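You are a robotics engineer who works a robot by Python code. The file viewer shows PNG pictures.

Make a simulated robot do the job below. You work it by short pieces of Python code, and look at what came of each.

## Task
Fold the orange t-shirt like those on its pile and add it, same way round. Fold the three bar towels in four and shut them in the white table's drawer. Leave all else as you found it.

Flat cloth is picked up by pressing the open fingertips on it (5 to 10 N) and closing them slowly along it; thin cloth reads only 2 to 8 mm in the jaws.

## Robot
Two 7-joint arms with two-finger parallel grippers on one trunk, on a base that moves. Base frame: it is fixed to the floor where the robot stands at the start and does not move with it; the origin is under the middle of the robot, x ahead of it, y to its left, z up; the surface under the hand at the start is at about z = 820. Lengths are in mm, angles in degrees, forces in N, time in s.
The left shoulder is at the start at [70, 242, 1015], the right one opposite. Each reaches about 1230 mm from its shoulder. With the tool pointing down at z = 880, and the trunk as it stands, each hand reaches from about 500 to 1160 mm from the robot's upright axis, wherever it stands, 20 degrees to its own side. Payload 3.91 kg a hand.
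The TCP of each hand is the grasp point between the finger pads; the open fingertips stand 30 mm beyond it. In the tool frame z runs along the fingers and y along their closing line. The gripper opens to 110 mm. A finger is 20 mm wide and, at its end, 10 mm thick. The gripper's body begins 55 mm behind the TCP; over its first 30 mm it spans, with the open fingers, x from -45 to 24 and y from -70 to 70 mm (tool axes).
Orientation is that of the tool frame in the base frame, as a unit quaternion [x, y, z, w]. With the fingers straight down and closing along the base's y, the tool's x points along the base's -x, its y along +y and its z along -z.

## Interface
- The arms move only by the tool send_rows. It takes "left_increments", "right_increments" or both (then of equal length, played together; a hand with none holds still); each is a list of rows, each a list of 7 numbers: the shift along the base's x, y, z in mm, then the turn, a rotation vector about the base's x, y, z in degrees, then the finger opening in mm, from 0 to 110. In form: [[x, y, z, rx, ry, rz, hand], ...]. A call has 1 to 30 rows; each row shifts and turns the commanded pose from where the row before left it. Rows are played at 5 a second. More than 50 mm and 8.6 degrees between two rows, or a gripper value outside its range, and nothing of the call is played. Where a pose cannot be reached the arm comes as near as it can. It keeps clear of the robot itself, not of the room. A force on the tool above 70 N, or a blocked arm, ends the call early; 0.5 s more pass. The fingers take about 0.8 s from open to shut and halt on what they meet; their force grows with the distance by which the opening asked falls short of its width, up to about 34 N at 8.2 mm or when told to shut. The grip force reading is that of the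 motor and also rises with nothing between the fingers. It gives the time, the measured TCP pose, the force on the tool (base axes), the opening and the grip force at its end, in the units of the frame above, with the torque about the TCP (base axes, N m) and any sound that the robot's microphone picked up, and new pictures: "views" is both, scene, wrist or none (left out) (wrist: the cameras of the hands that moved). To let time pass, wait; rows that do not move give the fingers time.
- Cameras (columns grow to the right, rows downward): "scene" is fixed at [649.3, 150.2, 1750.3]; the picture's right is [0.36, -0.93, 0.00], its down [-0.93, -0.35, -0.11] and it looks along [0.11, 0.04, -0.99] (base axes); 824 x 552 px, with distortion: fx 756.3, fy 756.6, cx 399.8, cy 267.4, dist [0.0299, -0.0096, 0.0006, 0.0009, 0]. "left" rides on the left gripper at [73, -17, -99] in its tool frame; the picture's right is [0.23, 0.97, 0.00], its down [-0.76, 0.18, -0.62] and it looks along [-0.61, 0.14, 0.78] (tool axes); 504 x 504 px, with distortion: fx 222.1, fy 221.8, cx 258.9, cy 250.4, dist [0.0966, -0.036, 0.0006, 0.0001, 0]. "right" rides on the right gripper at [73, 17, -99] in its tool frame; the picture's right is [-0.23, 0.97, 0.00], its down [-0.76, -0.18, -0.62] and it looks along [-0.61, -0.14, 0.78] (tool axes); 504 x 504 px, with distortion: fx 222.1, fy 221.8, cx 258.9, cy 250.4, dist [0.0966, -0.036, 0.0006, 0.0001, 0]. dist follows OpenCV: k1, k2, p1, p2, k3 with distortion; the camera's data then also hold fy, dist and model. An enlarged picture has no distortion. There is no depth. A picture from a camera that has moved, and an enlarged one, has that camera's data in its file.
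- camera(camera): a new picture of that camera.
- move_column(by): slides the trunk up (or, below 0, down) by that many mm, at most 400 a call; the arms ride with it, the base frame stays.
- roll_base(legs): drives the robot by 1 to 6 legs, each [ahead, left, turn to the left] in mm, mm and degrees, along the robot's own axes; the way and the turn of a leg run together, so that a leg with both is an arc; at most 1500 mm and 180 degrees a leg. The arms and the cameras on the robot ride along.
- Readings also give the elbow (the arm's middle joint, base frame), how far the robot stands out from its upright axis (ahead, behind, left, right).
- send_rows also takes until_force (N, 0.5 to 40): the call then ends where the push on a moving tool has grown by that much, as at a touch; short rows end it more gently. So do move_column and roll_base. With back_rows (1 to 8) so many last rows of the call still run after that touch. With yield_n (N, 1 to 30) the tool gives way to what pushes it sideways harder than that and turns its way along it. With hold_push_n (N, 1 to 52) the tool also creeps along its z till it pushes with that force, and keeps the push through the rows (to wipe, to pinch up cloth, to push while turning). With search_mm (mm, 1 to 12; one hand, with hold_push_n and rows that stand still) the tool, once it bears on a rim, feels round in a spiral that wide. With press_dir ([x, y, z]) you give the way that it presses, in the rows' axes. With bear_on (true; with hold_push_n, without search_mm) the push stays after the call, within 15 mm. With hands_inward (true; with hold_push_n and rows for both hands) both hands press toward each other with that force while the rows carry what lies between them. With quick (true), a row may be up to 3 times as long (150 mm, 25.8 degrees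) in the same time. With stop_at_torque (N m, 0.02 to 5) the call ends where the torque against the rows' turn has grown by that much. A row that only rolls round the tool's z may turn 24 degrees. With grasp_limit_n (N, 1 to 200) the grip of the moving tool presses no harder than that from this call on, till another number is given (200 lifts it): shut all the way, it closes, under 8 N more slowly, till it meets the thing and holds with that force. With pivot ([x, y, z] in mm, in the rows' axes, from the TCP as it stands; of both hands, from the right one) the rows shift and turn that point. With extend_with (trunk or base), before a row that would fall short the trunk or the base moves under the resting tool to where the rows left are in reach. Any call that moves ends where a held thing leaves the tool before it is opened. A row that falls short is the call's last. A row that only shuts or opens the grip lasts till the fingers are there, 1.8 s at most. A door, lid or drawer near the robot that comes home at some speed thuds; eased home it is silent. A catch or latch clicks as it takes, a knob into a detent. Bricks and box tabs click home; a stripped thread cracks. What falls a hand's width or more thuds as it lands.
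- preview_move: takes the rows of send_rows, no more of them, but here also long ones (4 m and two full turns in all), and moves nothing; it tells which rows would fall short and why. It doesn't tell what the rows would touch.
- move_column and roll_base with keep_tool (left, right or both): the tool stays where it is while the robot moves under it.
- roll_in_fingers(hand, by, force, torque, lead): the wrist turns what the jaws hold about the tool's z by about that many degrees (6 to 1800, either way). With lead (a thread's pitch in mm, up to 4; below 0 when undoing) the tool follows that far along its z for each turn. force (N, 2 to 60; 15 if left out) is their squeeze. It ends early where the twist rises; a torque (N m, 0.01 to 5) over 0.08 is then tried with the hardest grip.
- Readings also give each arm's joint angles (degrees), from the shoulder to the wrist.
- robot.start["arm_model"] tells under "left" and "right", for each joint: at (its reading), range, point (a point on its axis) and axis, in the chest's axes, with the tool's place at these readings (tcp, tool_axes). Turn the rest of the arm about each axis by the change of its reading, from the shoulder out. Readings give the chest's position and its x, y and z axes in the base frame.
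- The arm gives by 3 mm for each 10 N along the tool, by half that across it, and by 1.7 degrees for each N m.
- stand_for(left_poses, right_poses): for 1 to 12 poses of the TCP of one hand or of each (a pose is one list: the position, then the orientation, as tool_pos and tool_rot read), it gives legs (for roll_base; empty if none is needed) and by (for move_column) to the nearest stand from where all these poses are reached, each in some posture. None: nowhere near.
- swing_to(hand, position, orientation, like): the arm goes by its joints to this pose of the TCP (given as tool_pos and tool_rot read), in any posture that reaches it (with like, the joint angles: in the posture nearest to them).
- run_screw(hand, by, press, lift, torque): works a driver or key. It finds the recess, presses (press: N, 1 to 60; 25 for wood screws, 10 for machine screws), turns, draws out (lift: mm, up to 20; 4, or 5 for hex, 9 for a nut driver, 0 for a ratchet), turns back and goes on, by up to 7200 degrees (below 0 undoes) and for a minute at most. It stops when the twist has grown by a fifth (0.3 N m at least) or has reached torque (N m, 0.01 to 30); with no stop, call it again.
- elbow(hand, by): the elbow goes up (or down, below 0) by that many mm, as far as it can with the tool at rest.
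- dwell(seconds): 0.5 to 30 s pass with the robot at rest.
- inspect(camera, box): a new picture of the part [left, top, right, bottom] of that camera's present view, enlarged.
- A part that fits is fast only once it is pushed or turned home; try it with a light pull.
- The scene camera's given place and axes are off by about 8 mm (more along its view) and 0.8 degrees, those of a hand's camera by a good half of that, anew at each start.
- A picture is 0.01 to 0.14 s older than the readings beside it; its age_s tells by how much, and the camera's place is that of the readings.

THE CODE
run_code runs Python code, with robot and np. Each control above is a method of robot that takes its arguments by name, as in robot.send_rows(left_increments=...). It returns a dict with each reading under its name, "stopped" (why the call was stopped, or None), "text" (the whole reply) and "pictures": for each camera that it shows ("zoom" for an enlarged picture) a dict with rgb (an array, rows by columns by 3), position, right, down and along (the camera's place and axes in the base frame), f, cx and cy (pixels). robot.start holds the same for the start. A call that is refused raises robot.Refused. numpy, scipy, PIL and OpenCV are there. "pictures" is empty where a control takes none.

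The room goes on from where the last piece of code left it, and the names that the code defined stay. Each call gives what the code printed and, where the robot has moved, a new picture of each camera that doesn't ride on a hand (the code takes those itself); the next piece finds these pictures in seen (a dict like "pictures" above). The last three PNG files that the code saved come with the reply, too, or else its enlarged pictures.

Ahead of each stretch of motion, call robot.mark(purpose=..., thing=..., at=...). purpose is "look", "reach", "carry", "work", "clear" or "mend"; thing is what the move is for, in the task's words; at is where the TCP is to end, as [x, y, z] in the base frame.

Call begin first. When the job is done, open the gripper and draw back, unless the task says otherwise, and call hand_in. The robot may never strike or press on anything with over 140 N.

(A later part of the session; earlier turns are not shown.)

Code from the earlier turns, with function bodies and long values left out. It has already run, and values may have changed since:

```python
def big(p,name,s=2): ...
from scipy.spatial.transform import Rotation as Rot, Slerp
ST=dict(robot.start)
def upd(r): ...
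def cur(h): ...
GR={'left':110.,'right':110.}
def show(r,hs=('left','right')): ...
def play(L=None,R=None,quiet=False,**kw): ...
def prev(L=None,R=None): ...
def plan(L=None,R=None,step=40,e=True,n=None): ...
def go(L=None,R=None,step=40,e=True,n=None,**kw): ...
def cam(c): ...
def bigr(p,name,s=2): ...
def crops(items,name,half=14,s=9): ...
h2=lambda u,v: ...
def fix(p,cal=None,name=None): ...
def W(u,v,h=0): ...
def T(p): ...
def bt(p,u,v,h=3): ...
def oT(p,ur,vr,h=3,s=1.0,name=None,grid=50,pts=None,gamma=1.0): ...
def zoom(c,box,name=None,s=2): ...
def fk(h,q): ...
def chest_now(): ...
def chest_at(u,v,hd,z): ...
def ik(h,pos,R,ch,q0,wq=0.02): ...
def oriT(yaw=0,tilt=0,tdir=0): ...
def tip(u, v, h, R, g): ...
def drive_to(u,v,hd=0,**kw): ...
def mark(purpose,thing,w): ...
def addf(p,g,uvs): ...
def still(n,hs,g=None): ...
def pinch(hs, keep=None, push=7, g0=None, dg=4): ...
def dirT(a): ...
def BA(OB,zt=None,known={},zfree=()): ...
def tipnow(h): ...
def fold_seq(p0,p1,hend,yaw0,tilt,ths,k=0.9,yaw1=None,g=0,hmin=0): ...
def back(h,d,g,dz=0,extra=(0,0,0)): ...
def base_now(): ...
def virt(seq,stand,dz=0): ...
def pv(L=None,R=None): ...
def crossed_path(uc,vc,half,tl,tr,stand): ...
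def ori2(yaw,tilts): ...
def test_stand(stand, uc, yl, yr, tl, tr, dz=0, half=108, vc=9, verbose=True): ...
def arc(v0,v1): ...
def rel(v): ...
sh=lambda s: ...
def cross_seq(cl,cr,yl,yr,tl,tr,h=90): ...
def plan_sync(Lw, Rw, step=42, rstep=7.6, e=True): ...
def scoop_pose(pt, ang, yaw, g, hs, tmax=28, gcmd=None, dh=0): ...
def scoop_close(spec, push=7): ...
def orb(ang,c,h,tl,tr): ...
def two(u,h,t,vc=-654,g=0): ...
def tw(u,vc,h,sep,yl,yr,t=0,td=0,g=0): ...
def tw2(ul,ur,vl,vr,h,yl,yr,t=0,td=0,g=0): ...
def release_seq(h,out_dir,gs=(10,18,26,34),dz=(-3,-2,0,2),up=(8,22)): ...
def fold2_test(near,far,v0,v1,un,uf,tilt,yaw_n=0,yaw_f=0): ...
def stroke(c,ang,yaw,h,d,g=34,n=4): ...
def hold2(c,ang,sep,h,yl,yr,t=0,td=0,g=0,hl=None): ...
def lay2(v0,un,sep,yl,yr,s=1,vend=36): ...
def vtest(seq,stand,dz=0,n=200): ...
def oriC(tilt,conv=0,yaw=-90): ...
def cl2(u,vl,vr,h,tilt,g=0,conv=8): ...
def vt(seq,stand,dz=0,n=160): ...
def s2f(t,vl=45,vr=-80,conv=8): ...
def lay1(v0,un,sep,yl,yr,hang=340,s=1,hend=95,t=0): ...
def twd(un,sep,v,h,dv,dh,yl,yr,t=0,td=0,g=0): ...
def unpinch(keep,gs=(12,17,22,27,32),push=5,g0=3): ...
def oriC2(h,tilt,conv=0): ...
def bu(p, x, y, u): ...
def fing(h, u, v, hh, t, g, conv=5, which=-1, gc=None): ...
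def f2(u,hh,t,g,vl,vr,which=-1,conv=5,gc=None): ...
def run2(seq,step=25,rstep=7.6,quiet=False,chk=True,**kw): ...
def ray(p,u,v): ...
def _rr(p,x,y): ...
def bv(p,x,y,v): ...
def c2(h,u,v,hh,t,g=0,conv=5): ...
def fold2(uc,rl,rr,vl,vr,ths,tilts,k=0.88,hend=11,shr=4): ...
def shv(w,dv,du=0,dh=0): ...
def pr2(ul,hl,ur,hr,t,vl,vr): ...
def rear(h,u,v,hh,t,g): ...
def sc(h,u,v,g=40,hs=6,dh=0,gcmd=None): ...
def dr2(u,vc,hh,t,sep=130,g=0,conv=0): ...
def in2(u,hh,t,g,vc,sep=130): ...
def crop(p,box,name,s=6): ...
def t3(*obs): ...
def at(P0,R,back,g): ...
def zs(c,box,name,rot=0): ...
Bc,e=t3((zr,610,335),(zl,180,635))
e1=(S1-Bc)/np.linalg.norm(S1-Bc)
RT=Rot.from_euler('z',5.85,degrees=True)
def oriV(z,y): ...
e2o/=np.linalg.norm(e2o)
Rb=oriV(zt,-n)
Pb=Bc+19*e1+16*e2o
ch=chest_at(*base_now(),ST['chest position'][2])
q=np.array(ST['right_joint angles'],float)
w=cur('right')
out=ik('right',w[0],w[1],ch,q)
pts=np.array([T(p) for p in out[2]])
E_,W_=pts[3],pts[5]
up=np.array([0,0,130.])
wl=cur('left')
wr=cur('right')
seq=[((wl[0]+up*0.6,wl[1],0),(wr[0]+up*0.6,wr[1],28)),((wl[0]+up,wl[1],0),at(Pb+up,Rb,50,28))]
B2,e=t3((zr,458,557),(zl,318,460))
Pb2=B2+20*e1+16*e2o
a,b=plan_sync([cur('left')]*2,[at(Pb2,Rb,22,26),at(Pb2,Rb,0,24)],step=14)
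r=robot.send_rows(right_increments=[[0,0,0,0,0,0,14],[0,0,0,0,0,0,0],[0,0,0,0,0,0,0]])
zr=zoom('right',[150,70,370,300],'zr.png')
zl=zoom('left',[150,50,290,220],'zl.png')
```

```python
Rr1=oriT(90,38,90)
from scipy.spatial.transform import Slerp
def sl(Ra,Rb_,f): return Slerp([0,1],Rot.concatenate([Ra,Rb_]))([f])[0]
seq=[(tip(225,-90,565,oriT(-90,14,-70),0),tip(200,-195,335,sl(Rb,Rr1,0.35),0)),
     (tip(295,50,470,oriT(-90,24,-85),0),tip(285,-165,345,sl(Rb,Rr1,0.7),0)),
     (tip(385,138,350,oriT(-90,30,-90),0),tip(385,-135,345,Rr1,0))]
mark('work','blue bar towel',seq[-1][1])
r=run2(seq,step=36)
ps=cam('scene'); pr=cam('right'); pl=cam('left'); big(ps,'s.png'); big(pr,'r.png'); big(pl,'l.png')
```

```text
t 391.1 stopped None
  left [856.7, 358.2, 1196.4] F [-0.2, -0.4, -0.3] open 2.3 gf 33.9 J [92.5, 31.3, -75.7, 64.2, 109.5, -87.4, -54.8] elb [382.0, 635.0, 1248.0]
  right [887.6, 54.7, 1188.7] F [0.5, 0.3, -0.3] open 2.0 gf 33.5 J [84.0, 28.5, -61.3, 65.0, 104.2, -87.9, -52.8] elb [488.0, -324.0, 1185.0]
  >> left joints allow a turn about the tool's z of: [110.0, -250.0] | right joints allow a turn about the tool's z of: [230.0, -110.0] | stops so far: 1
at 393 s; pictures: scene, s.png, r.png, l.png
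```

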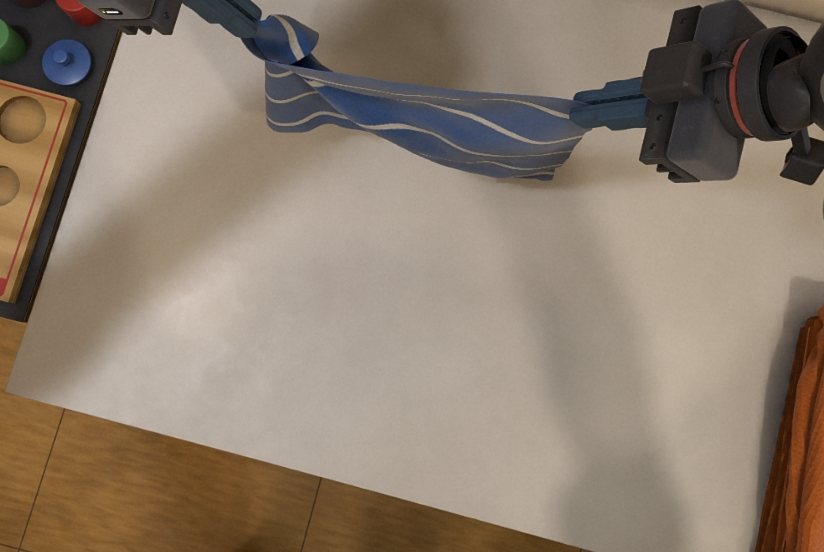

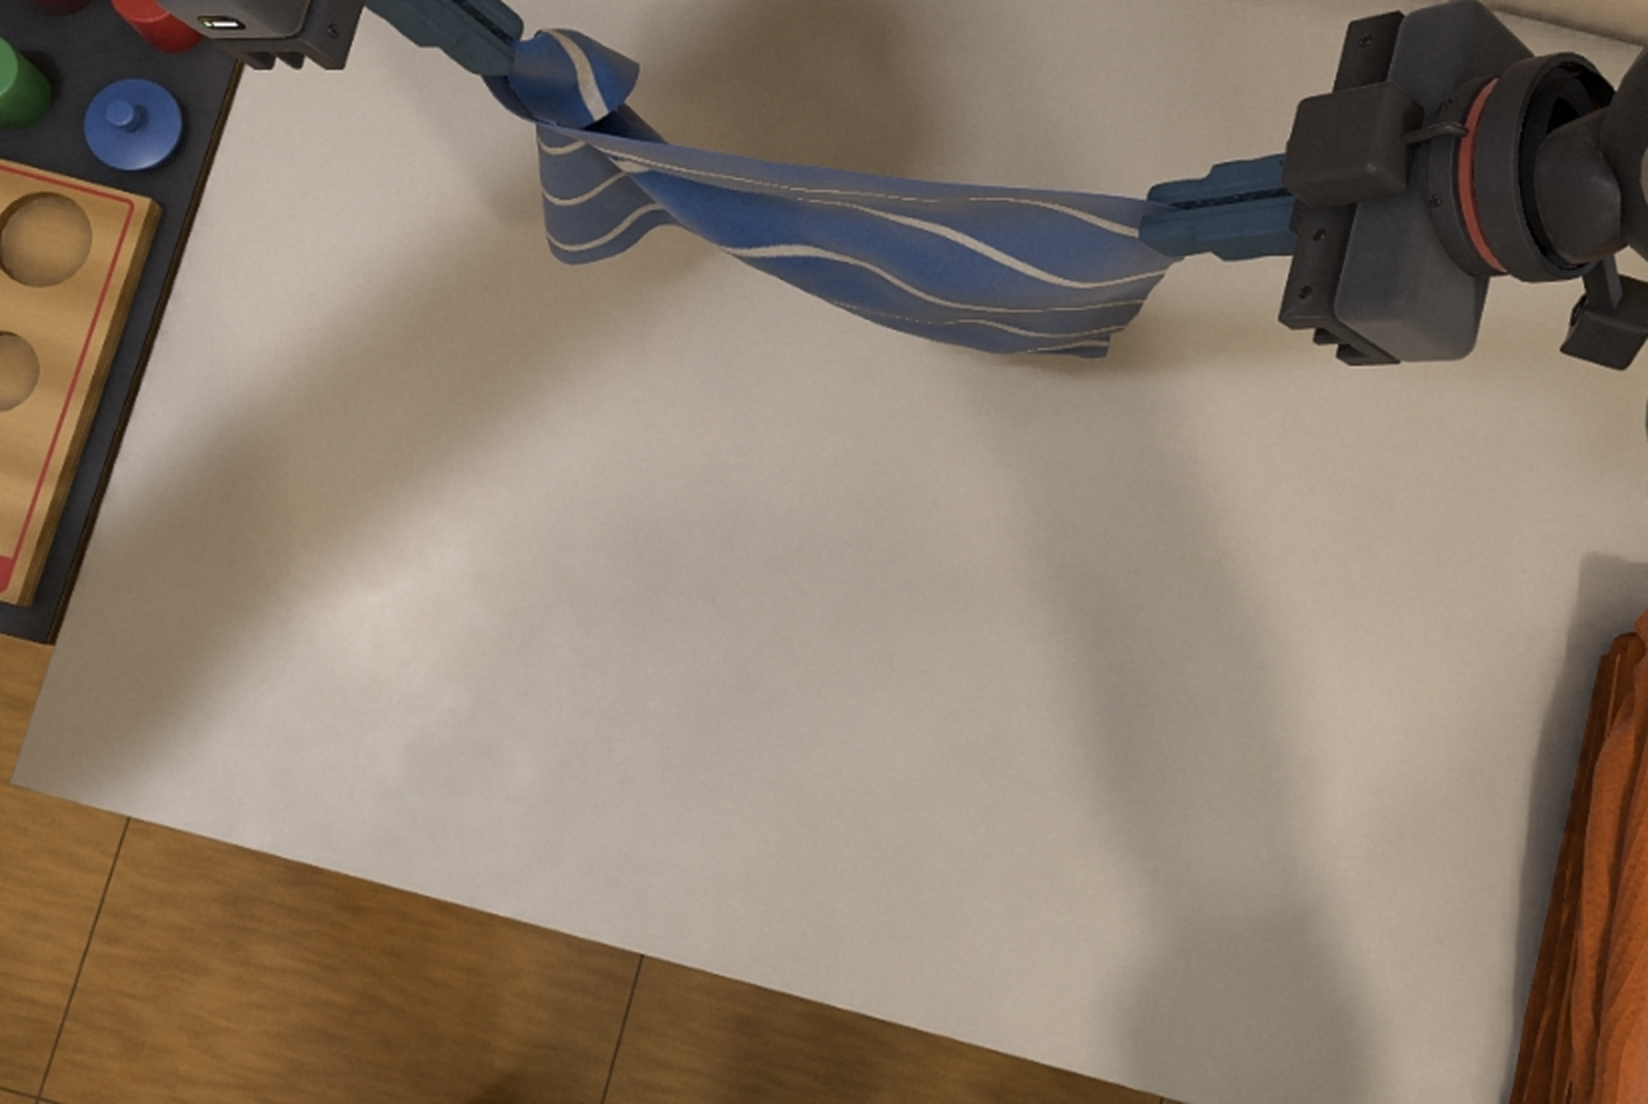

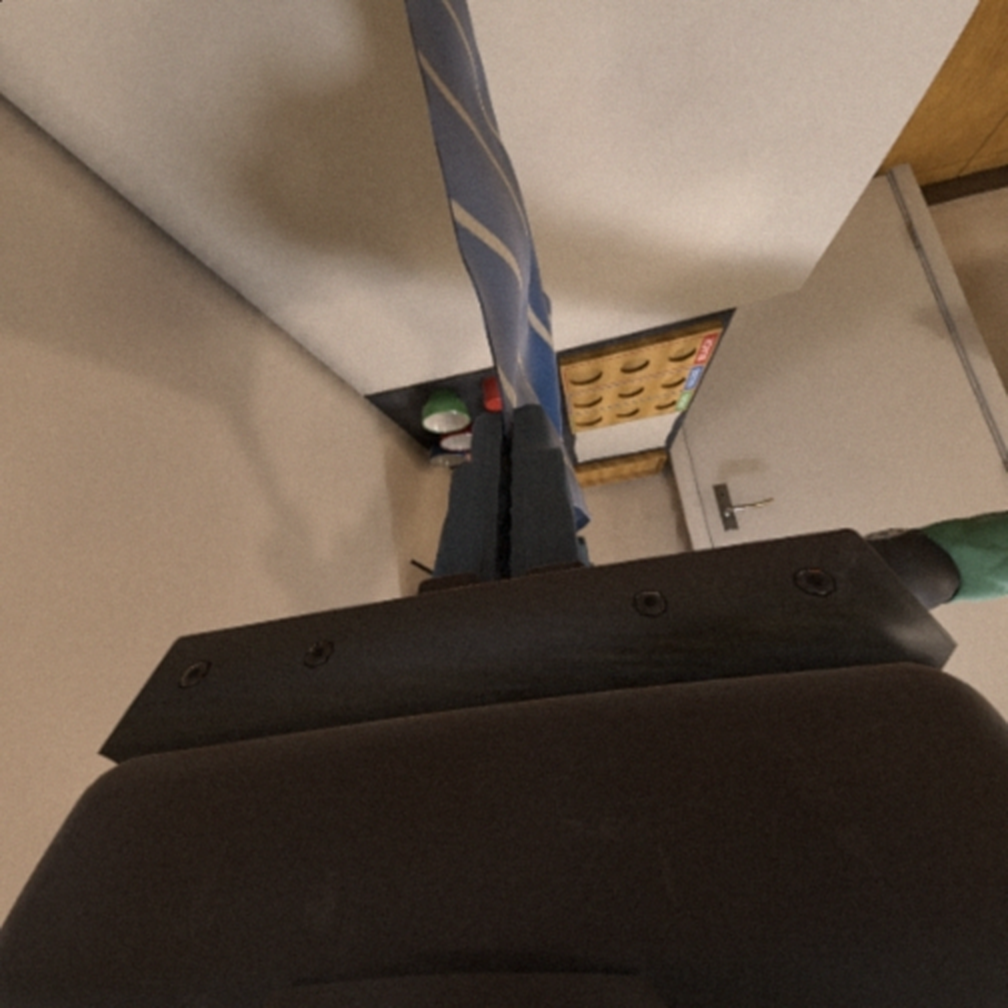

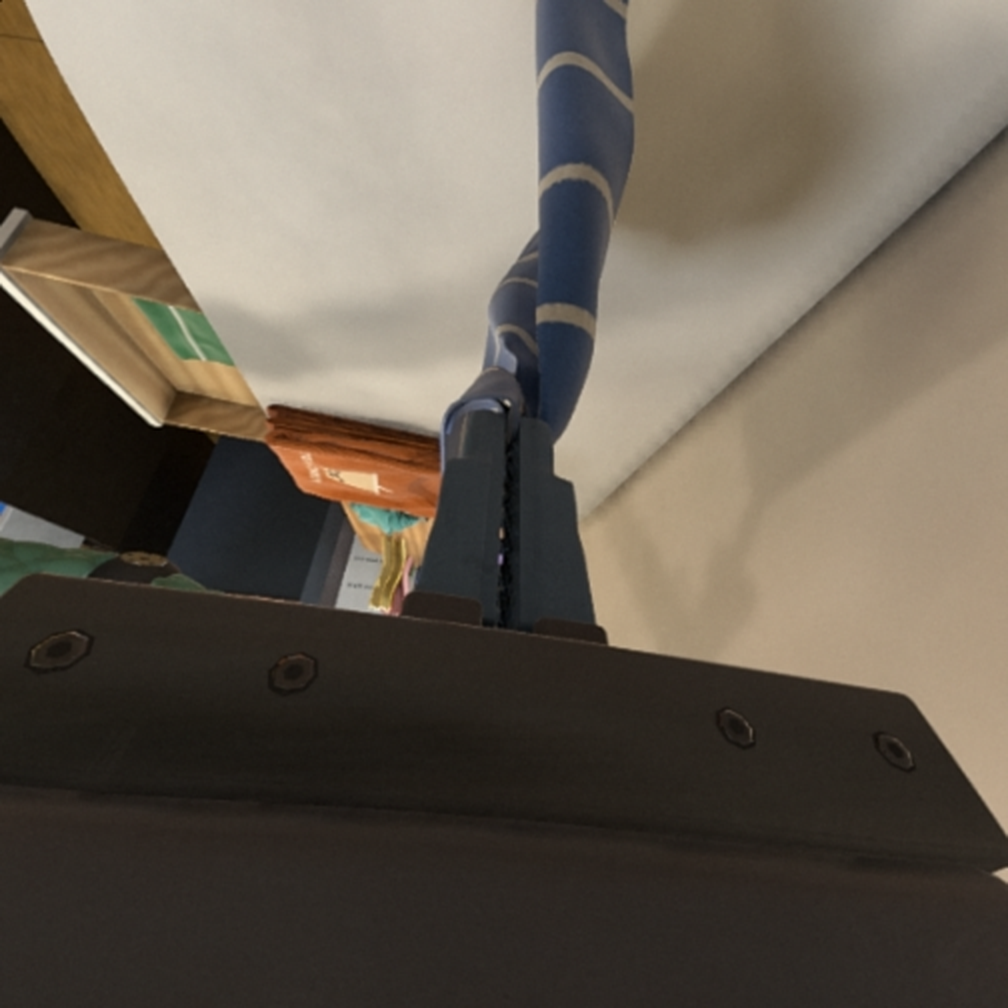

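```python
def rv(R,deg): return RT*Rot.from_euler('y',-deg,degrees=True)*RT.inv()*R   # fingers swing toward +u
def lay3(u,h,p,ti): return (tip(u,138,h+10,rv(oriT(-90,ti*0.8,-90),p),0),tip(u,-135,h,rv(oriT(90,ti,90),p),0))
seq=[lay3(400,298,0,38),lay3(350,280,2,38),lay3(292,260,6,38),lay3(240,224,12,38),lay3(170,152,20,36),lay3(112,88,26,34),lay3(68,40,30,32)]
mark('work','blue bar towel',seq[-1][1])
r=run2(seq,step=28)
ps=cam('scene'); oT(ps,(-20,460),(-260,300),h=2,s=2,name='o.png'); pl=cam('left'); big(pl,'l.png')
```

```text
t 397.7 stopped None
  left [528.0, 323.7, 893.1] F [0.4, -0.4, -0.3] open 2.3 gf 33.5 J [67.5, 60.5, -85.8, 127.3, 52.3, -49.5, -21.5] elb [159.1, 816.0, 1106.0]
  right [560.3, 23.8, 882.7] F [0.8, 0.3, -0.1] open 2.0 gf 34.1 J [51.6, 56.2, -68.8, 125.5, 54.8, -50.9, -30.1] elb [286.0, -546.0, 1023.0]
  >> left joints allow a turn about the tool's z of: [190.0, -260.0] | right joints allow a turn about the tool's z of: [260.0, -210.0] | stops so far: 1
at 398 s; pictures: scene, o.png, l.png
```

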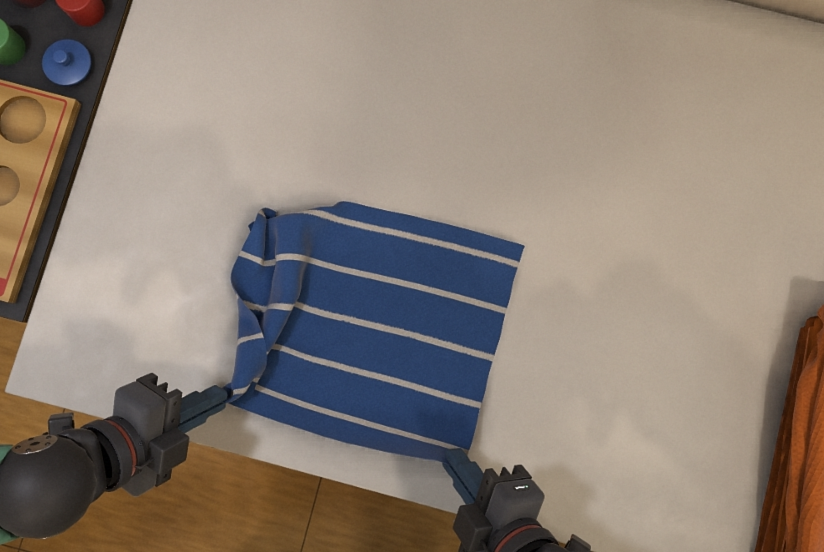

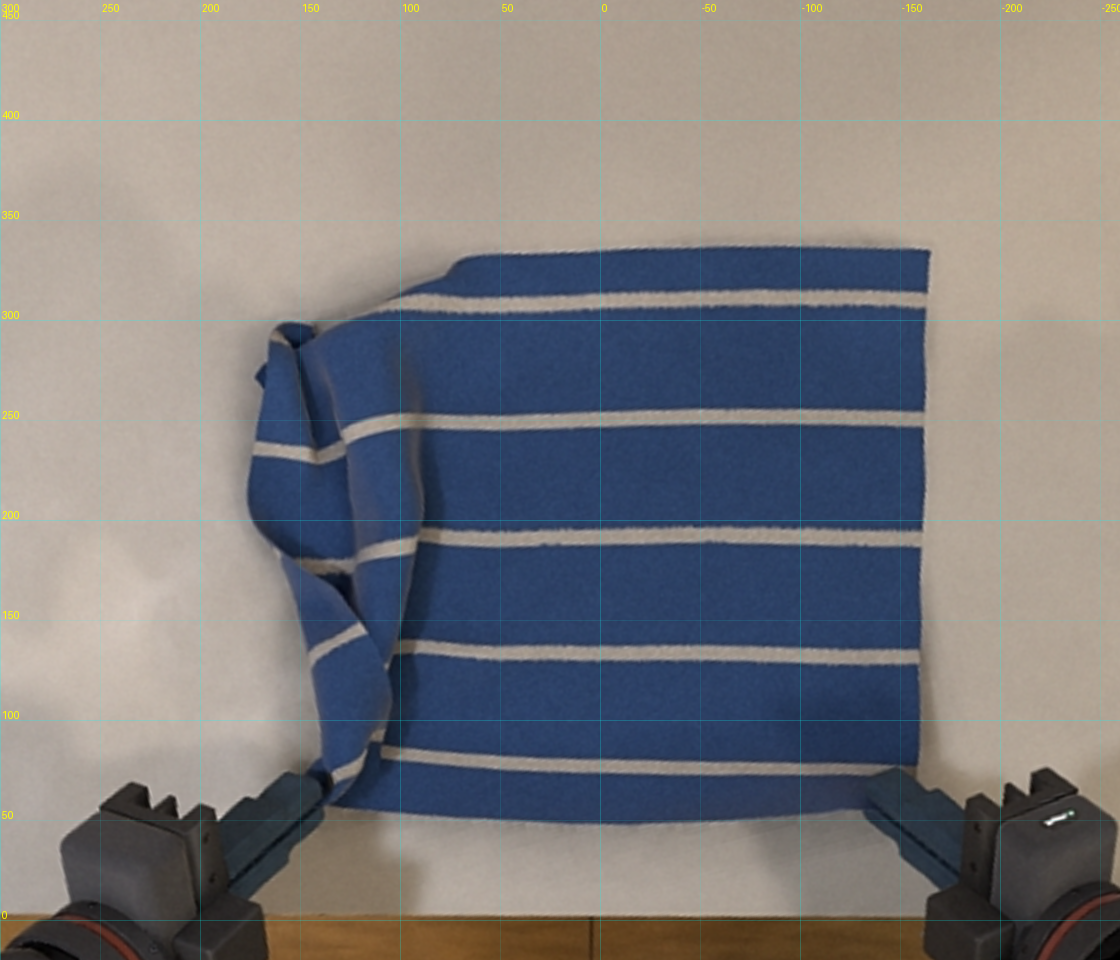

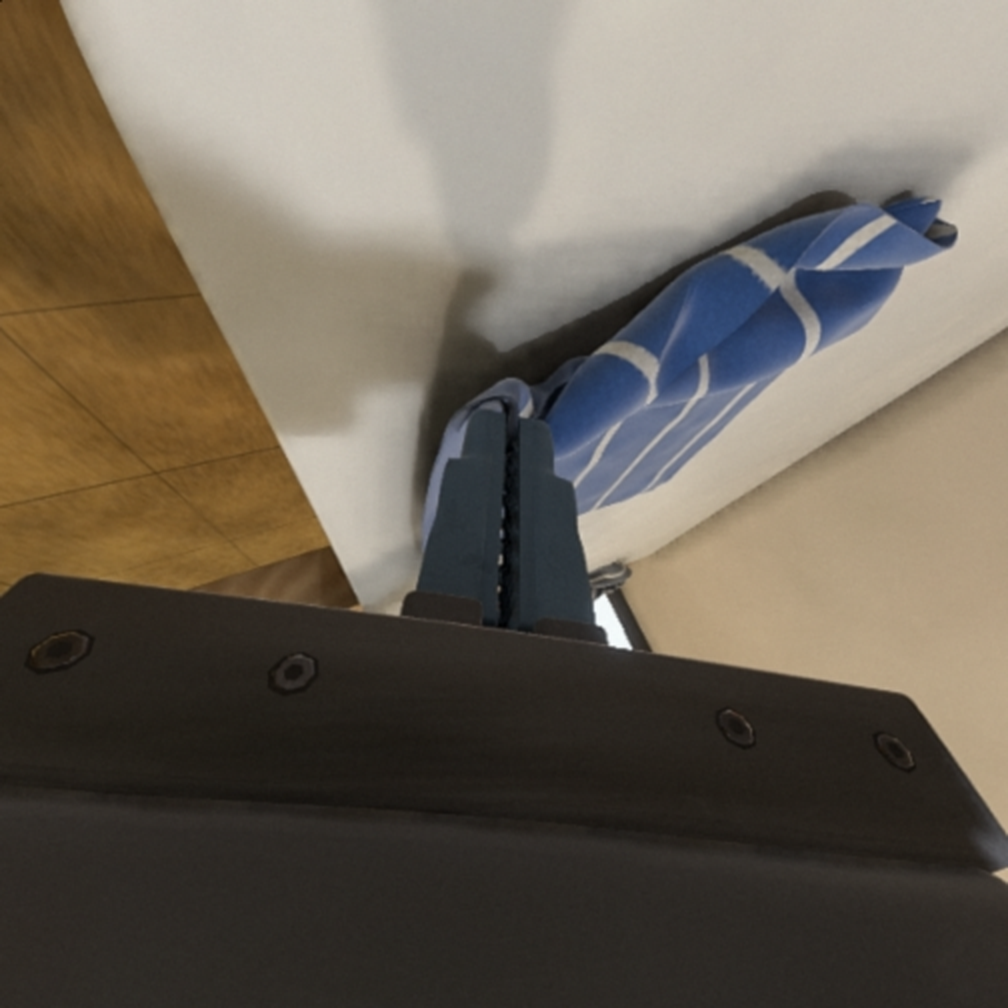

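```python
wl=cur('left'); zl_=RT.inv().apply(wl[1].apply([0,0,1])); tl=tipnow('left')
mark('clear','blue bar towel',W(60,170,150))
r=robot.send_rows(left_increments=[[0,0,0,0,0,0,24]]); upd(r); GR['left']=24
Lw=[tip(*(tl-zl_*45),wl[1],30),tip(90,150,135,oriT(-110,15,-20),34),tip(230,10,125,oriT(-150,4,0),36),tip(316,-128,55,oriT(-180),36),tip(319,-135,9,oriT(-180),36)]
a,b=plan_sync(Lw,[cur('right')]*5,step=40); t=prev(a,None)['text']
mark('reach','blue bar towel',Lw[-1])
if 'every row' in t: r=play(a,None)
zl=zoom('left',[120,100,400,320],'zl.png'); ps=cam('scene'); oT(ps,(-20,460),(-260,300),h=2,s=2,name='o.png')
```

```text
PREVIEW every row is in reach
t 402.8 stopped None
  left [820.7, 65.3, 858.9] F [0.0, -0.5, -0.1] open 36.7 gf 0.2 J [81.2, 6.7, -93.4, 60.8, 84.3, -81.4, -125.0] elb [459.0, 417.0, 1133.0]
  >> left joints allow a turn about the tool's z of: [40.0, -300.0] | stops so far: 1
at 403 s; pictures: scene, zl.png, o.png
```

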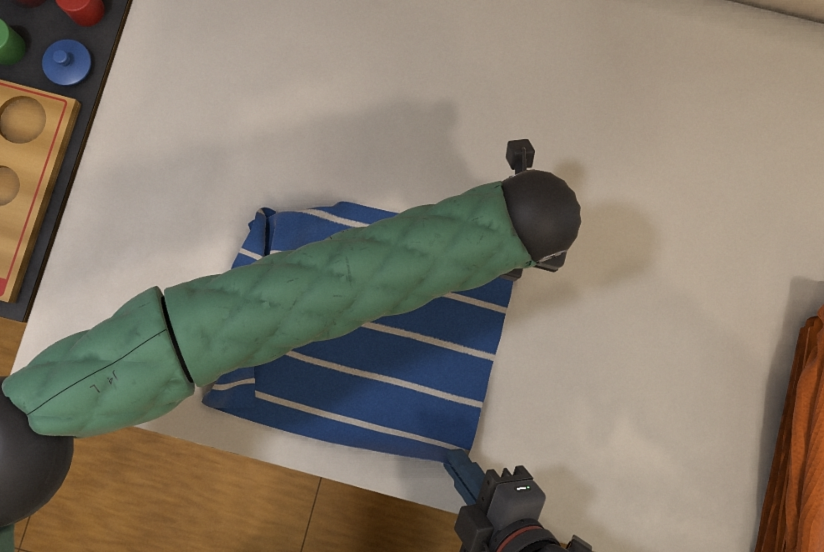

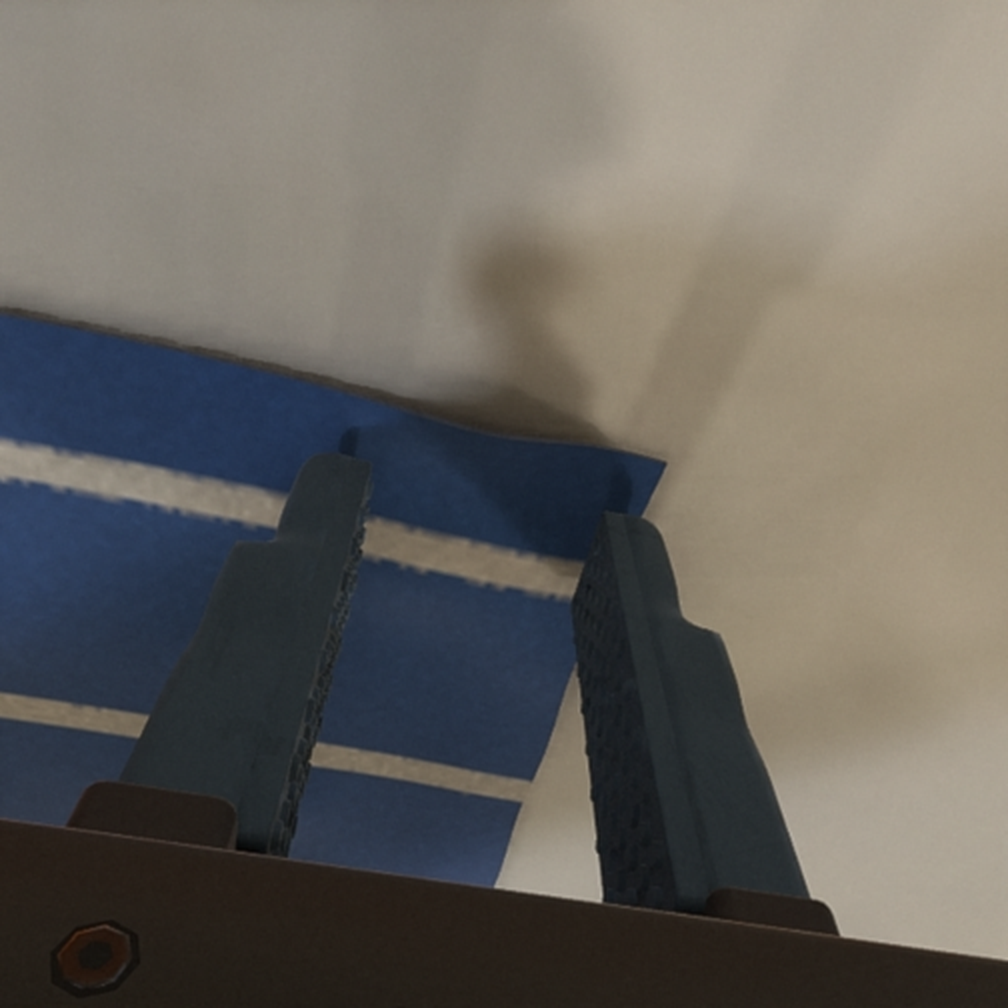

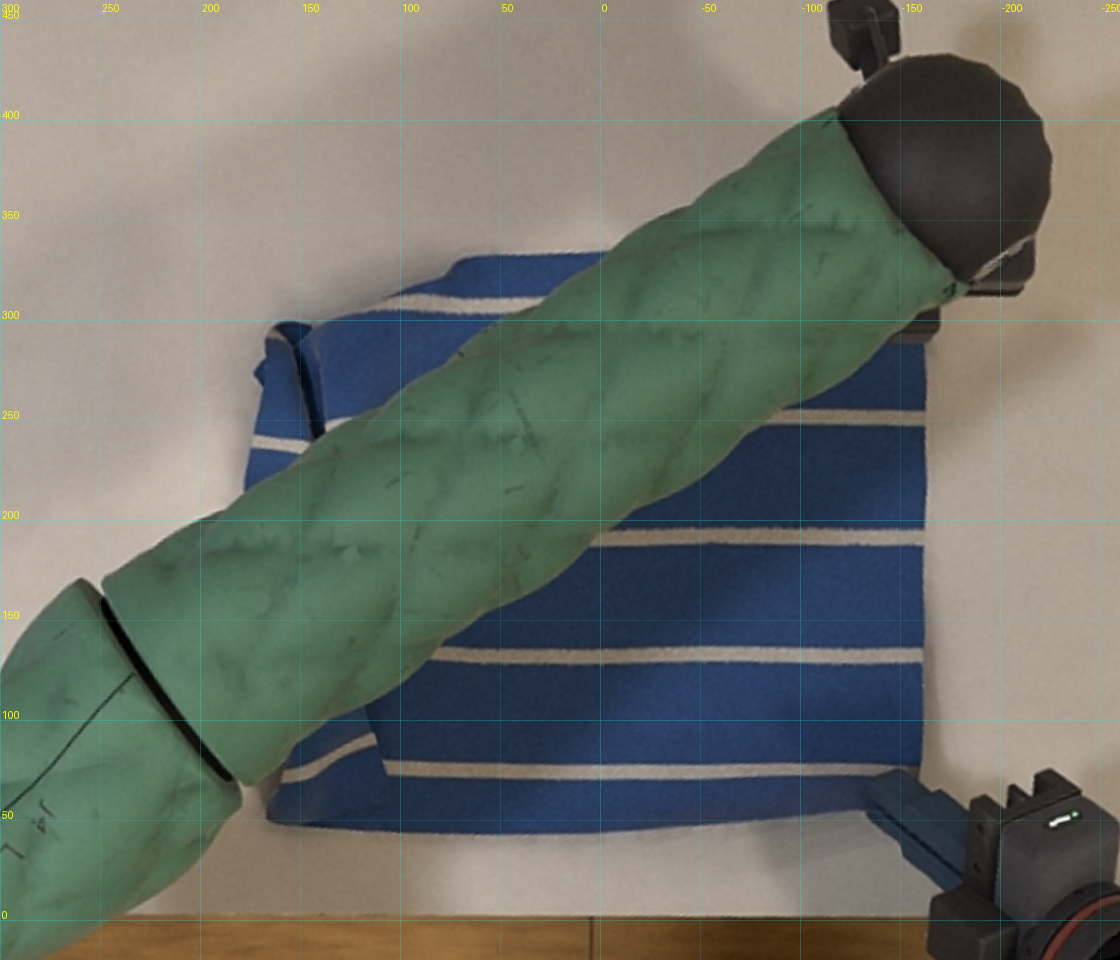

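```python
r=robot.send_rows(**still(5,['left']),hold_push_n=7); upd(r)
r=pinch(['left'],keep={'left':dirT(90)}); print(tipnow('left'),ST['left_opening'])
def ru(R,deg): return RT*Rot.from_euler('x',deg,degrees=True)*RT.inv()*R   # fingers swing toward +v
def hb(v,h,dv,dh,pl_=0,pr_=0,un=28,sep=252,ti=42):
    return (tip(un+sep,v+dv,h+dh,ru(oriT(-180),pl_),0),tip(un,v,h,ru(oriT(180,ti,0),pr_),0))
up_seq=[(tip(316,-100,45,oriT(-180),0),tip(64,-130,62,sl(cur('right')[1],oriT(180,42,0),0.35),0)),
        (tip(305,-50,130,oriT(-180),0),tip(53,-72,150,sl(cur('right')[1],oriT(180,42,0),0.75),0)),
        hb(-10,260,12,-26,un=40),hb(-20,360,2,-31,un=32),hb(-110,392,0,-32),hb(-170,392,0,-32)]
lay=[hb(-135,364,-2,-32),hb(-75,349,-8,-31),hb(-15,328,-15,-28),hb(35,292,-20,-24),hb(200,122,-26,-16),hb(104,152,0,-30,0,0),hb(-60,30,30,0,0,55)]
print(vt(up_seq+lay,base_now(),0,300))
zl=zoom('left',[120,100,400,320],'zl.png')
```

```text
t 406.2 stopped None
  left [819.3, 80.5, 852.0] F [0.1, -2.4, 7.4] open 2.7 gf 5.7 J [80.6, 8.0, -93.1, 61.7, 83.7, -81.2, -125.5] elb [456.0, 430.0, 1127.0]
  >> left joints allow a turn about the tool's z of: [40.0, -300.0] | stops so far: 1
[ 319.2 -120.8    2. ] 2.7
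(50, 'every row is in reach')
at 406 s; pictures: scene, zl.png
```

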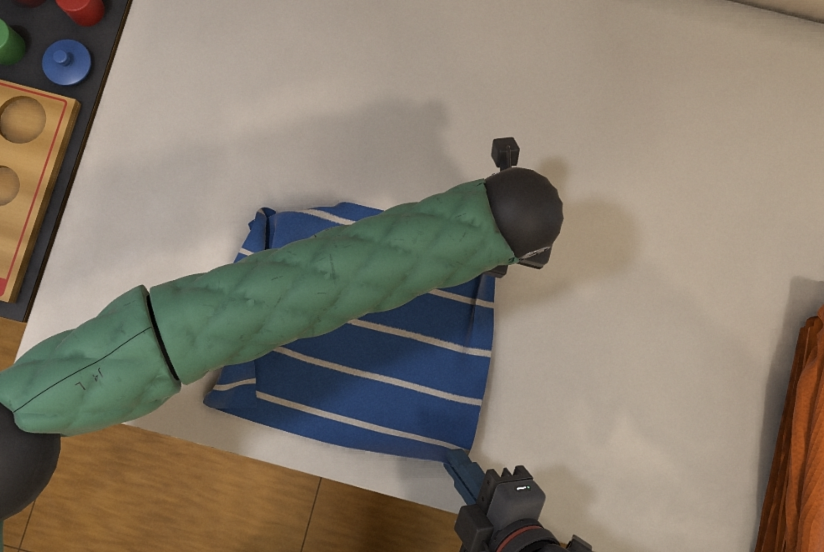

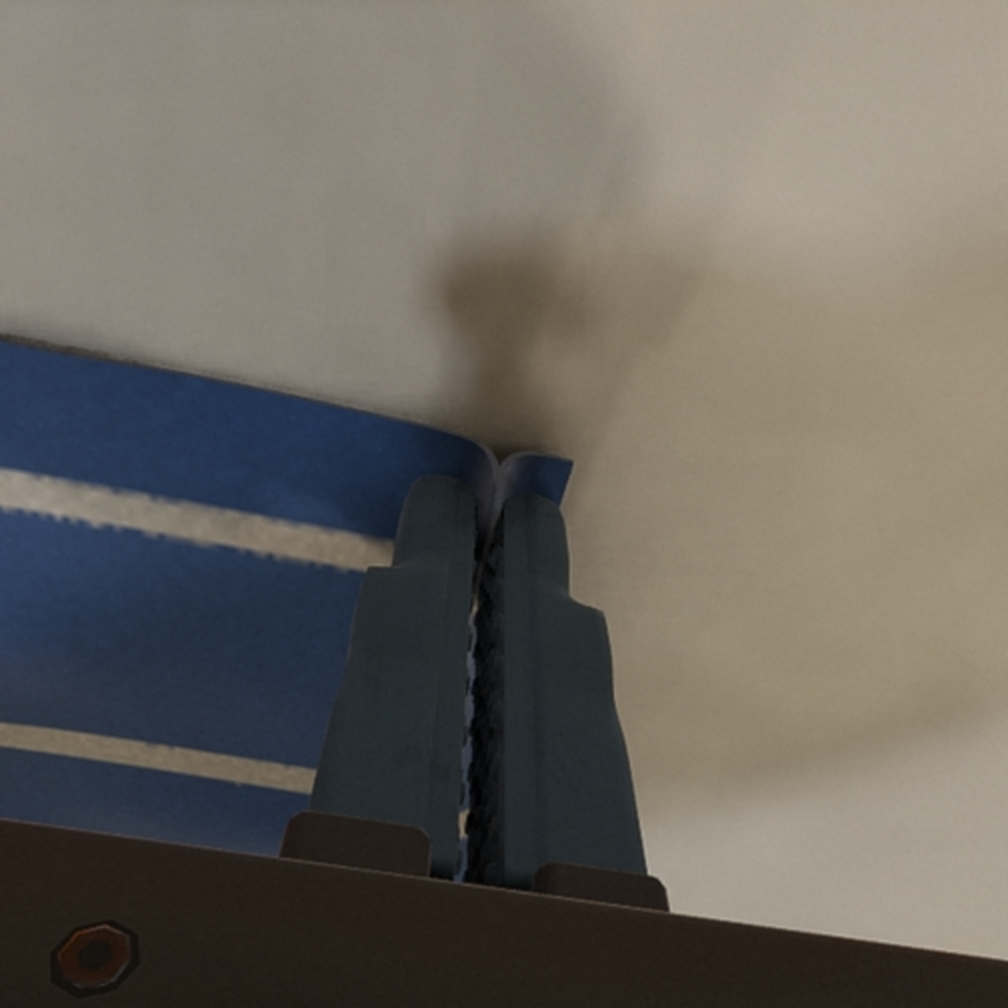

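```python
up_seq=up_seq[:3]+[hb(-20,365,2,-29,un=32),hb(-100,402,0,-29),hb(-170,398,0,-29)]
mark('work','blue bar towel',up_seq[-1][1])
r=run2(up_seq,step=36)
ps=cam('scene'); pr=cam('right'); pl=cam('left'); big(ps,'s.png'); big(pr,'r.png'); big(pl,'l.png')
```

```text
t 412.0 stopped None
  left [785.4, 29.2, 1216.5] F [0.1, -0.1, -0.5] open 2.7 gf 5.9 J [100.2, 5.8, -83.5, 65.1, 95.5, -100.6, -119.6] elb [457.0, 409.1, 1318.0]
  right [515.1, 1.1, 1240.0] F [0.6, 0.4, -0.5] open 2.0 gf 34.3 J [100.6, 50.7, -76.9, 137.1, 67.5, -95.8, -97.4] elb [378.0, -502.0, 1294.0]
  >> left joints allow a turn about the tool's z of: [50.0, -310.0] | right joints allow a turn about the tool's z of: [280.0, -80.0] | stops so far: 1
at 413 s; pictures: scene, s.png, r.png, l.png
```

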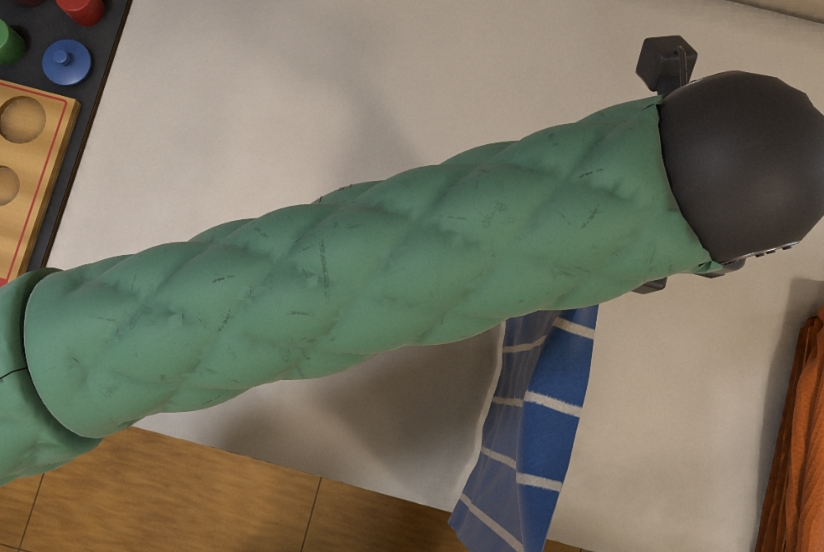

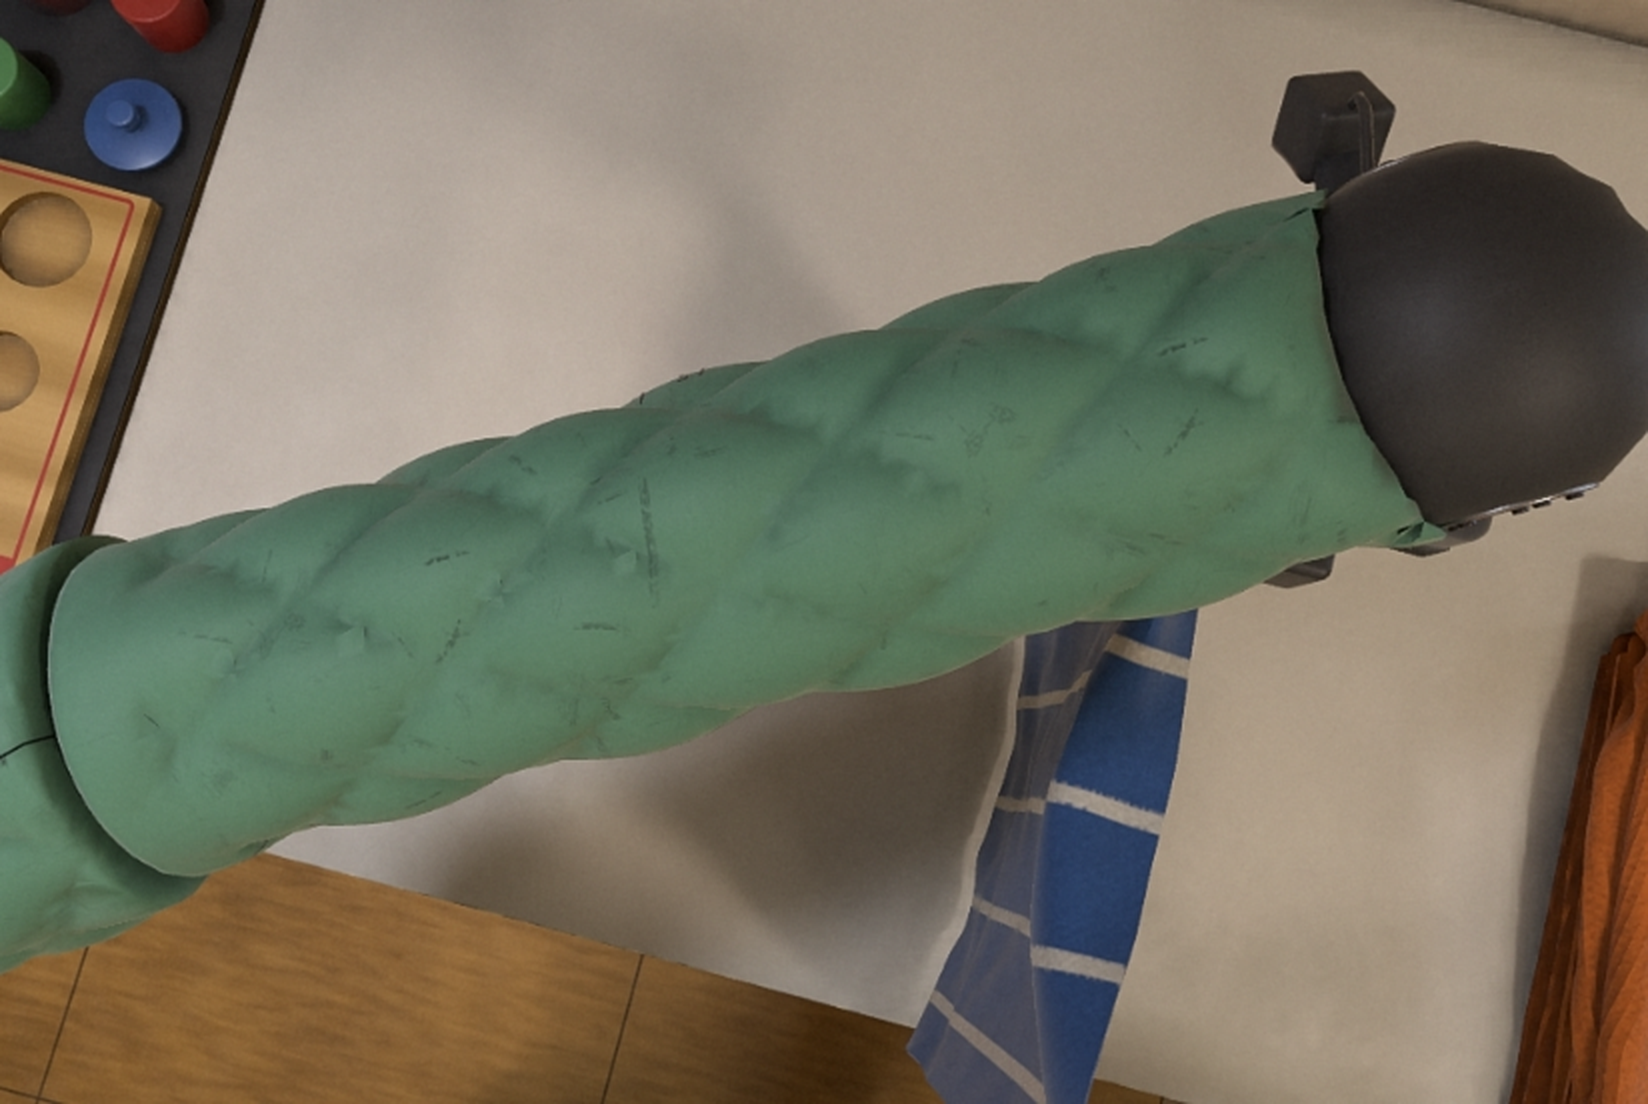

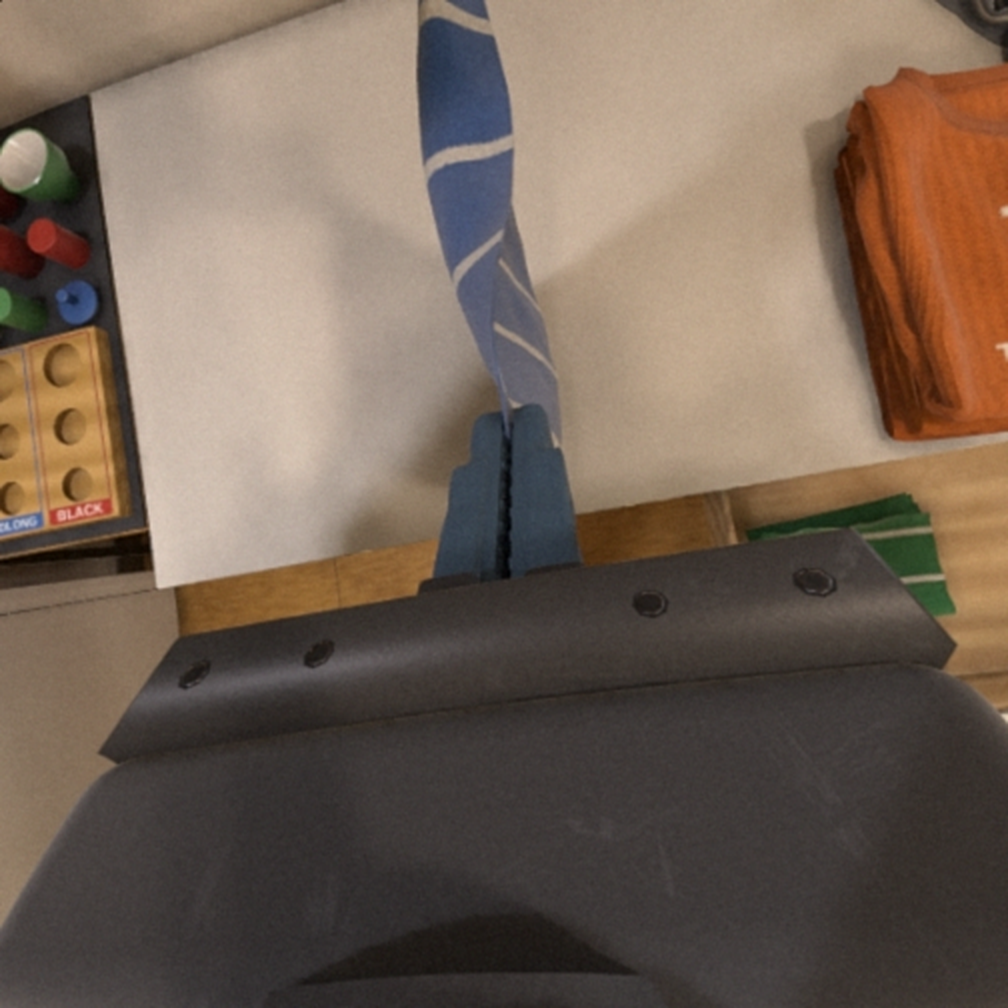

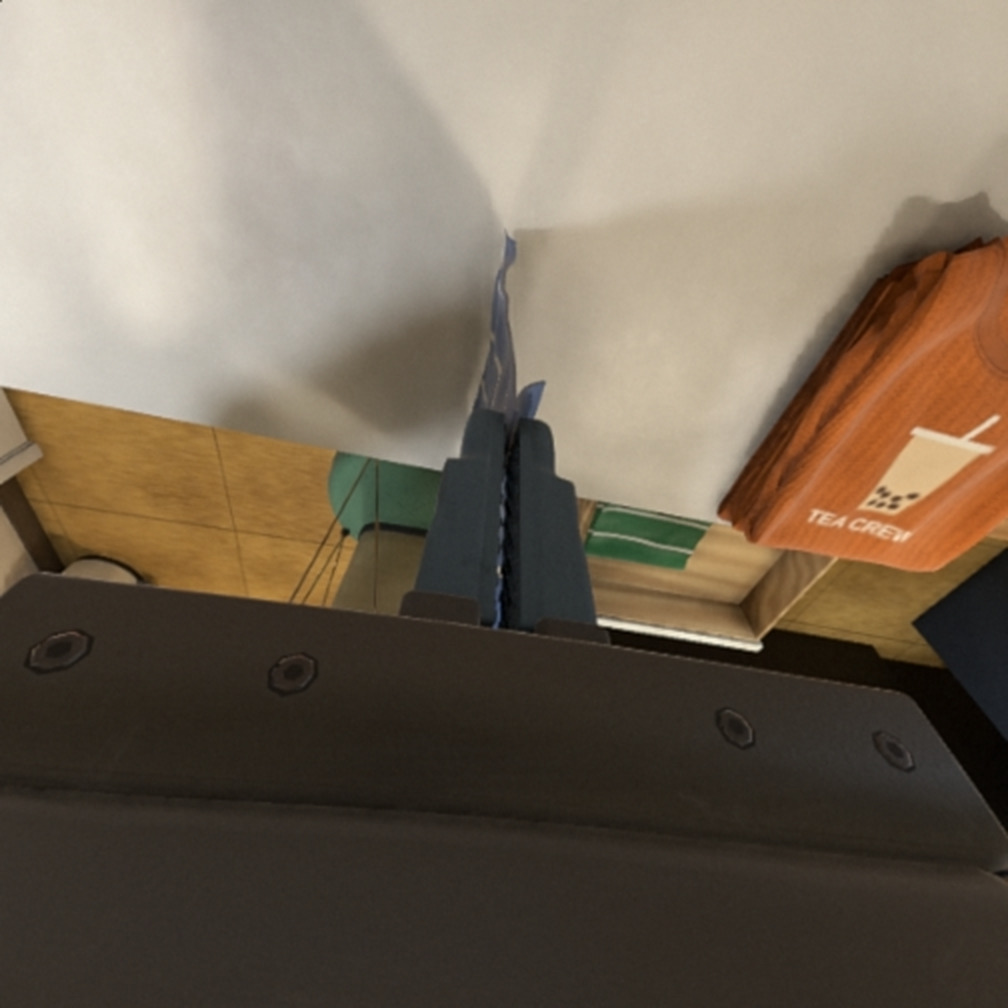

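```python
ps=cam('scene'); big(ps,'a.png',2)
pl=cam('left'); big(pl,'b.png',2)
pr=cam('right'); big(pr,'c.png',2)
print(tipnow('left'),tipnow('right'),GR)
```

```text
[ 280.4 -168.2  366.5] [  28.7 -168.5  397.8] {'left': 0.0, 'right': 0.0}
at 414 s; pictures: a.png, b.png, c.png
```

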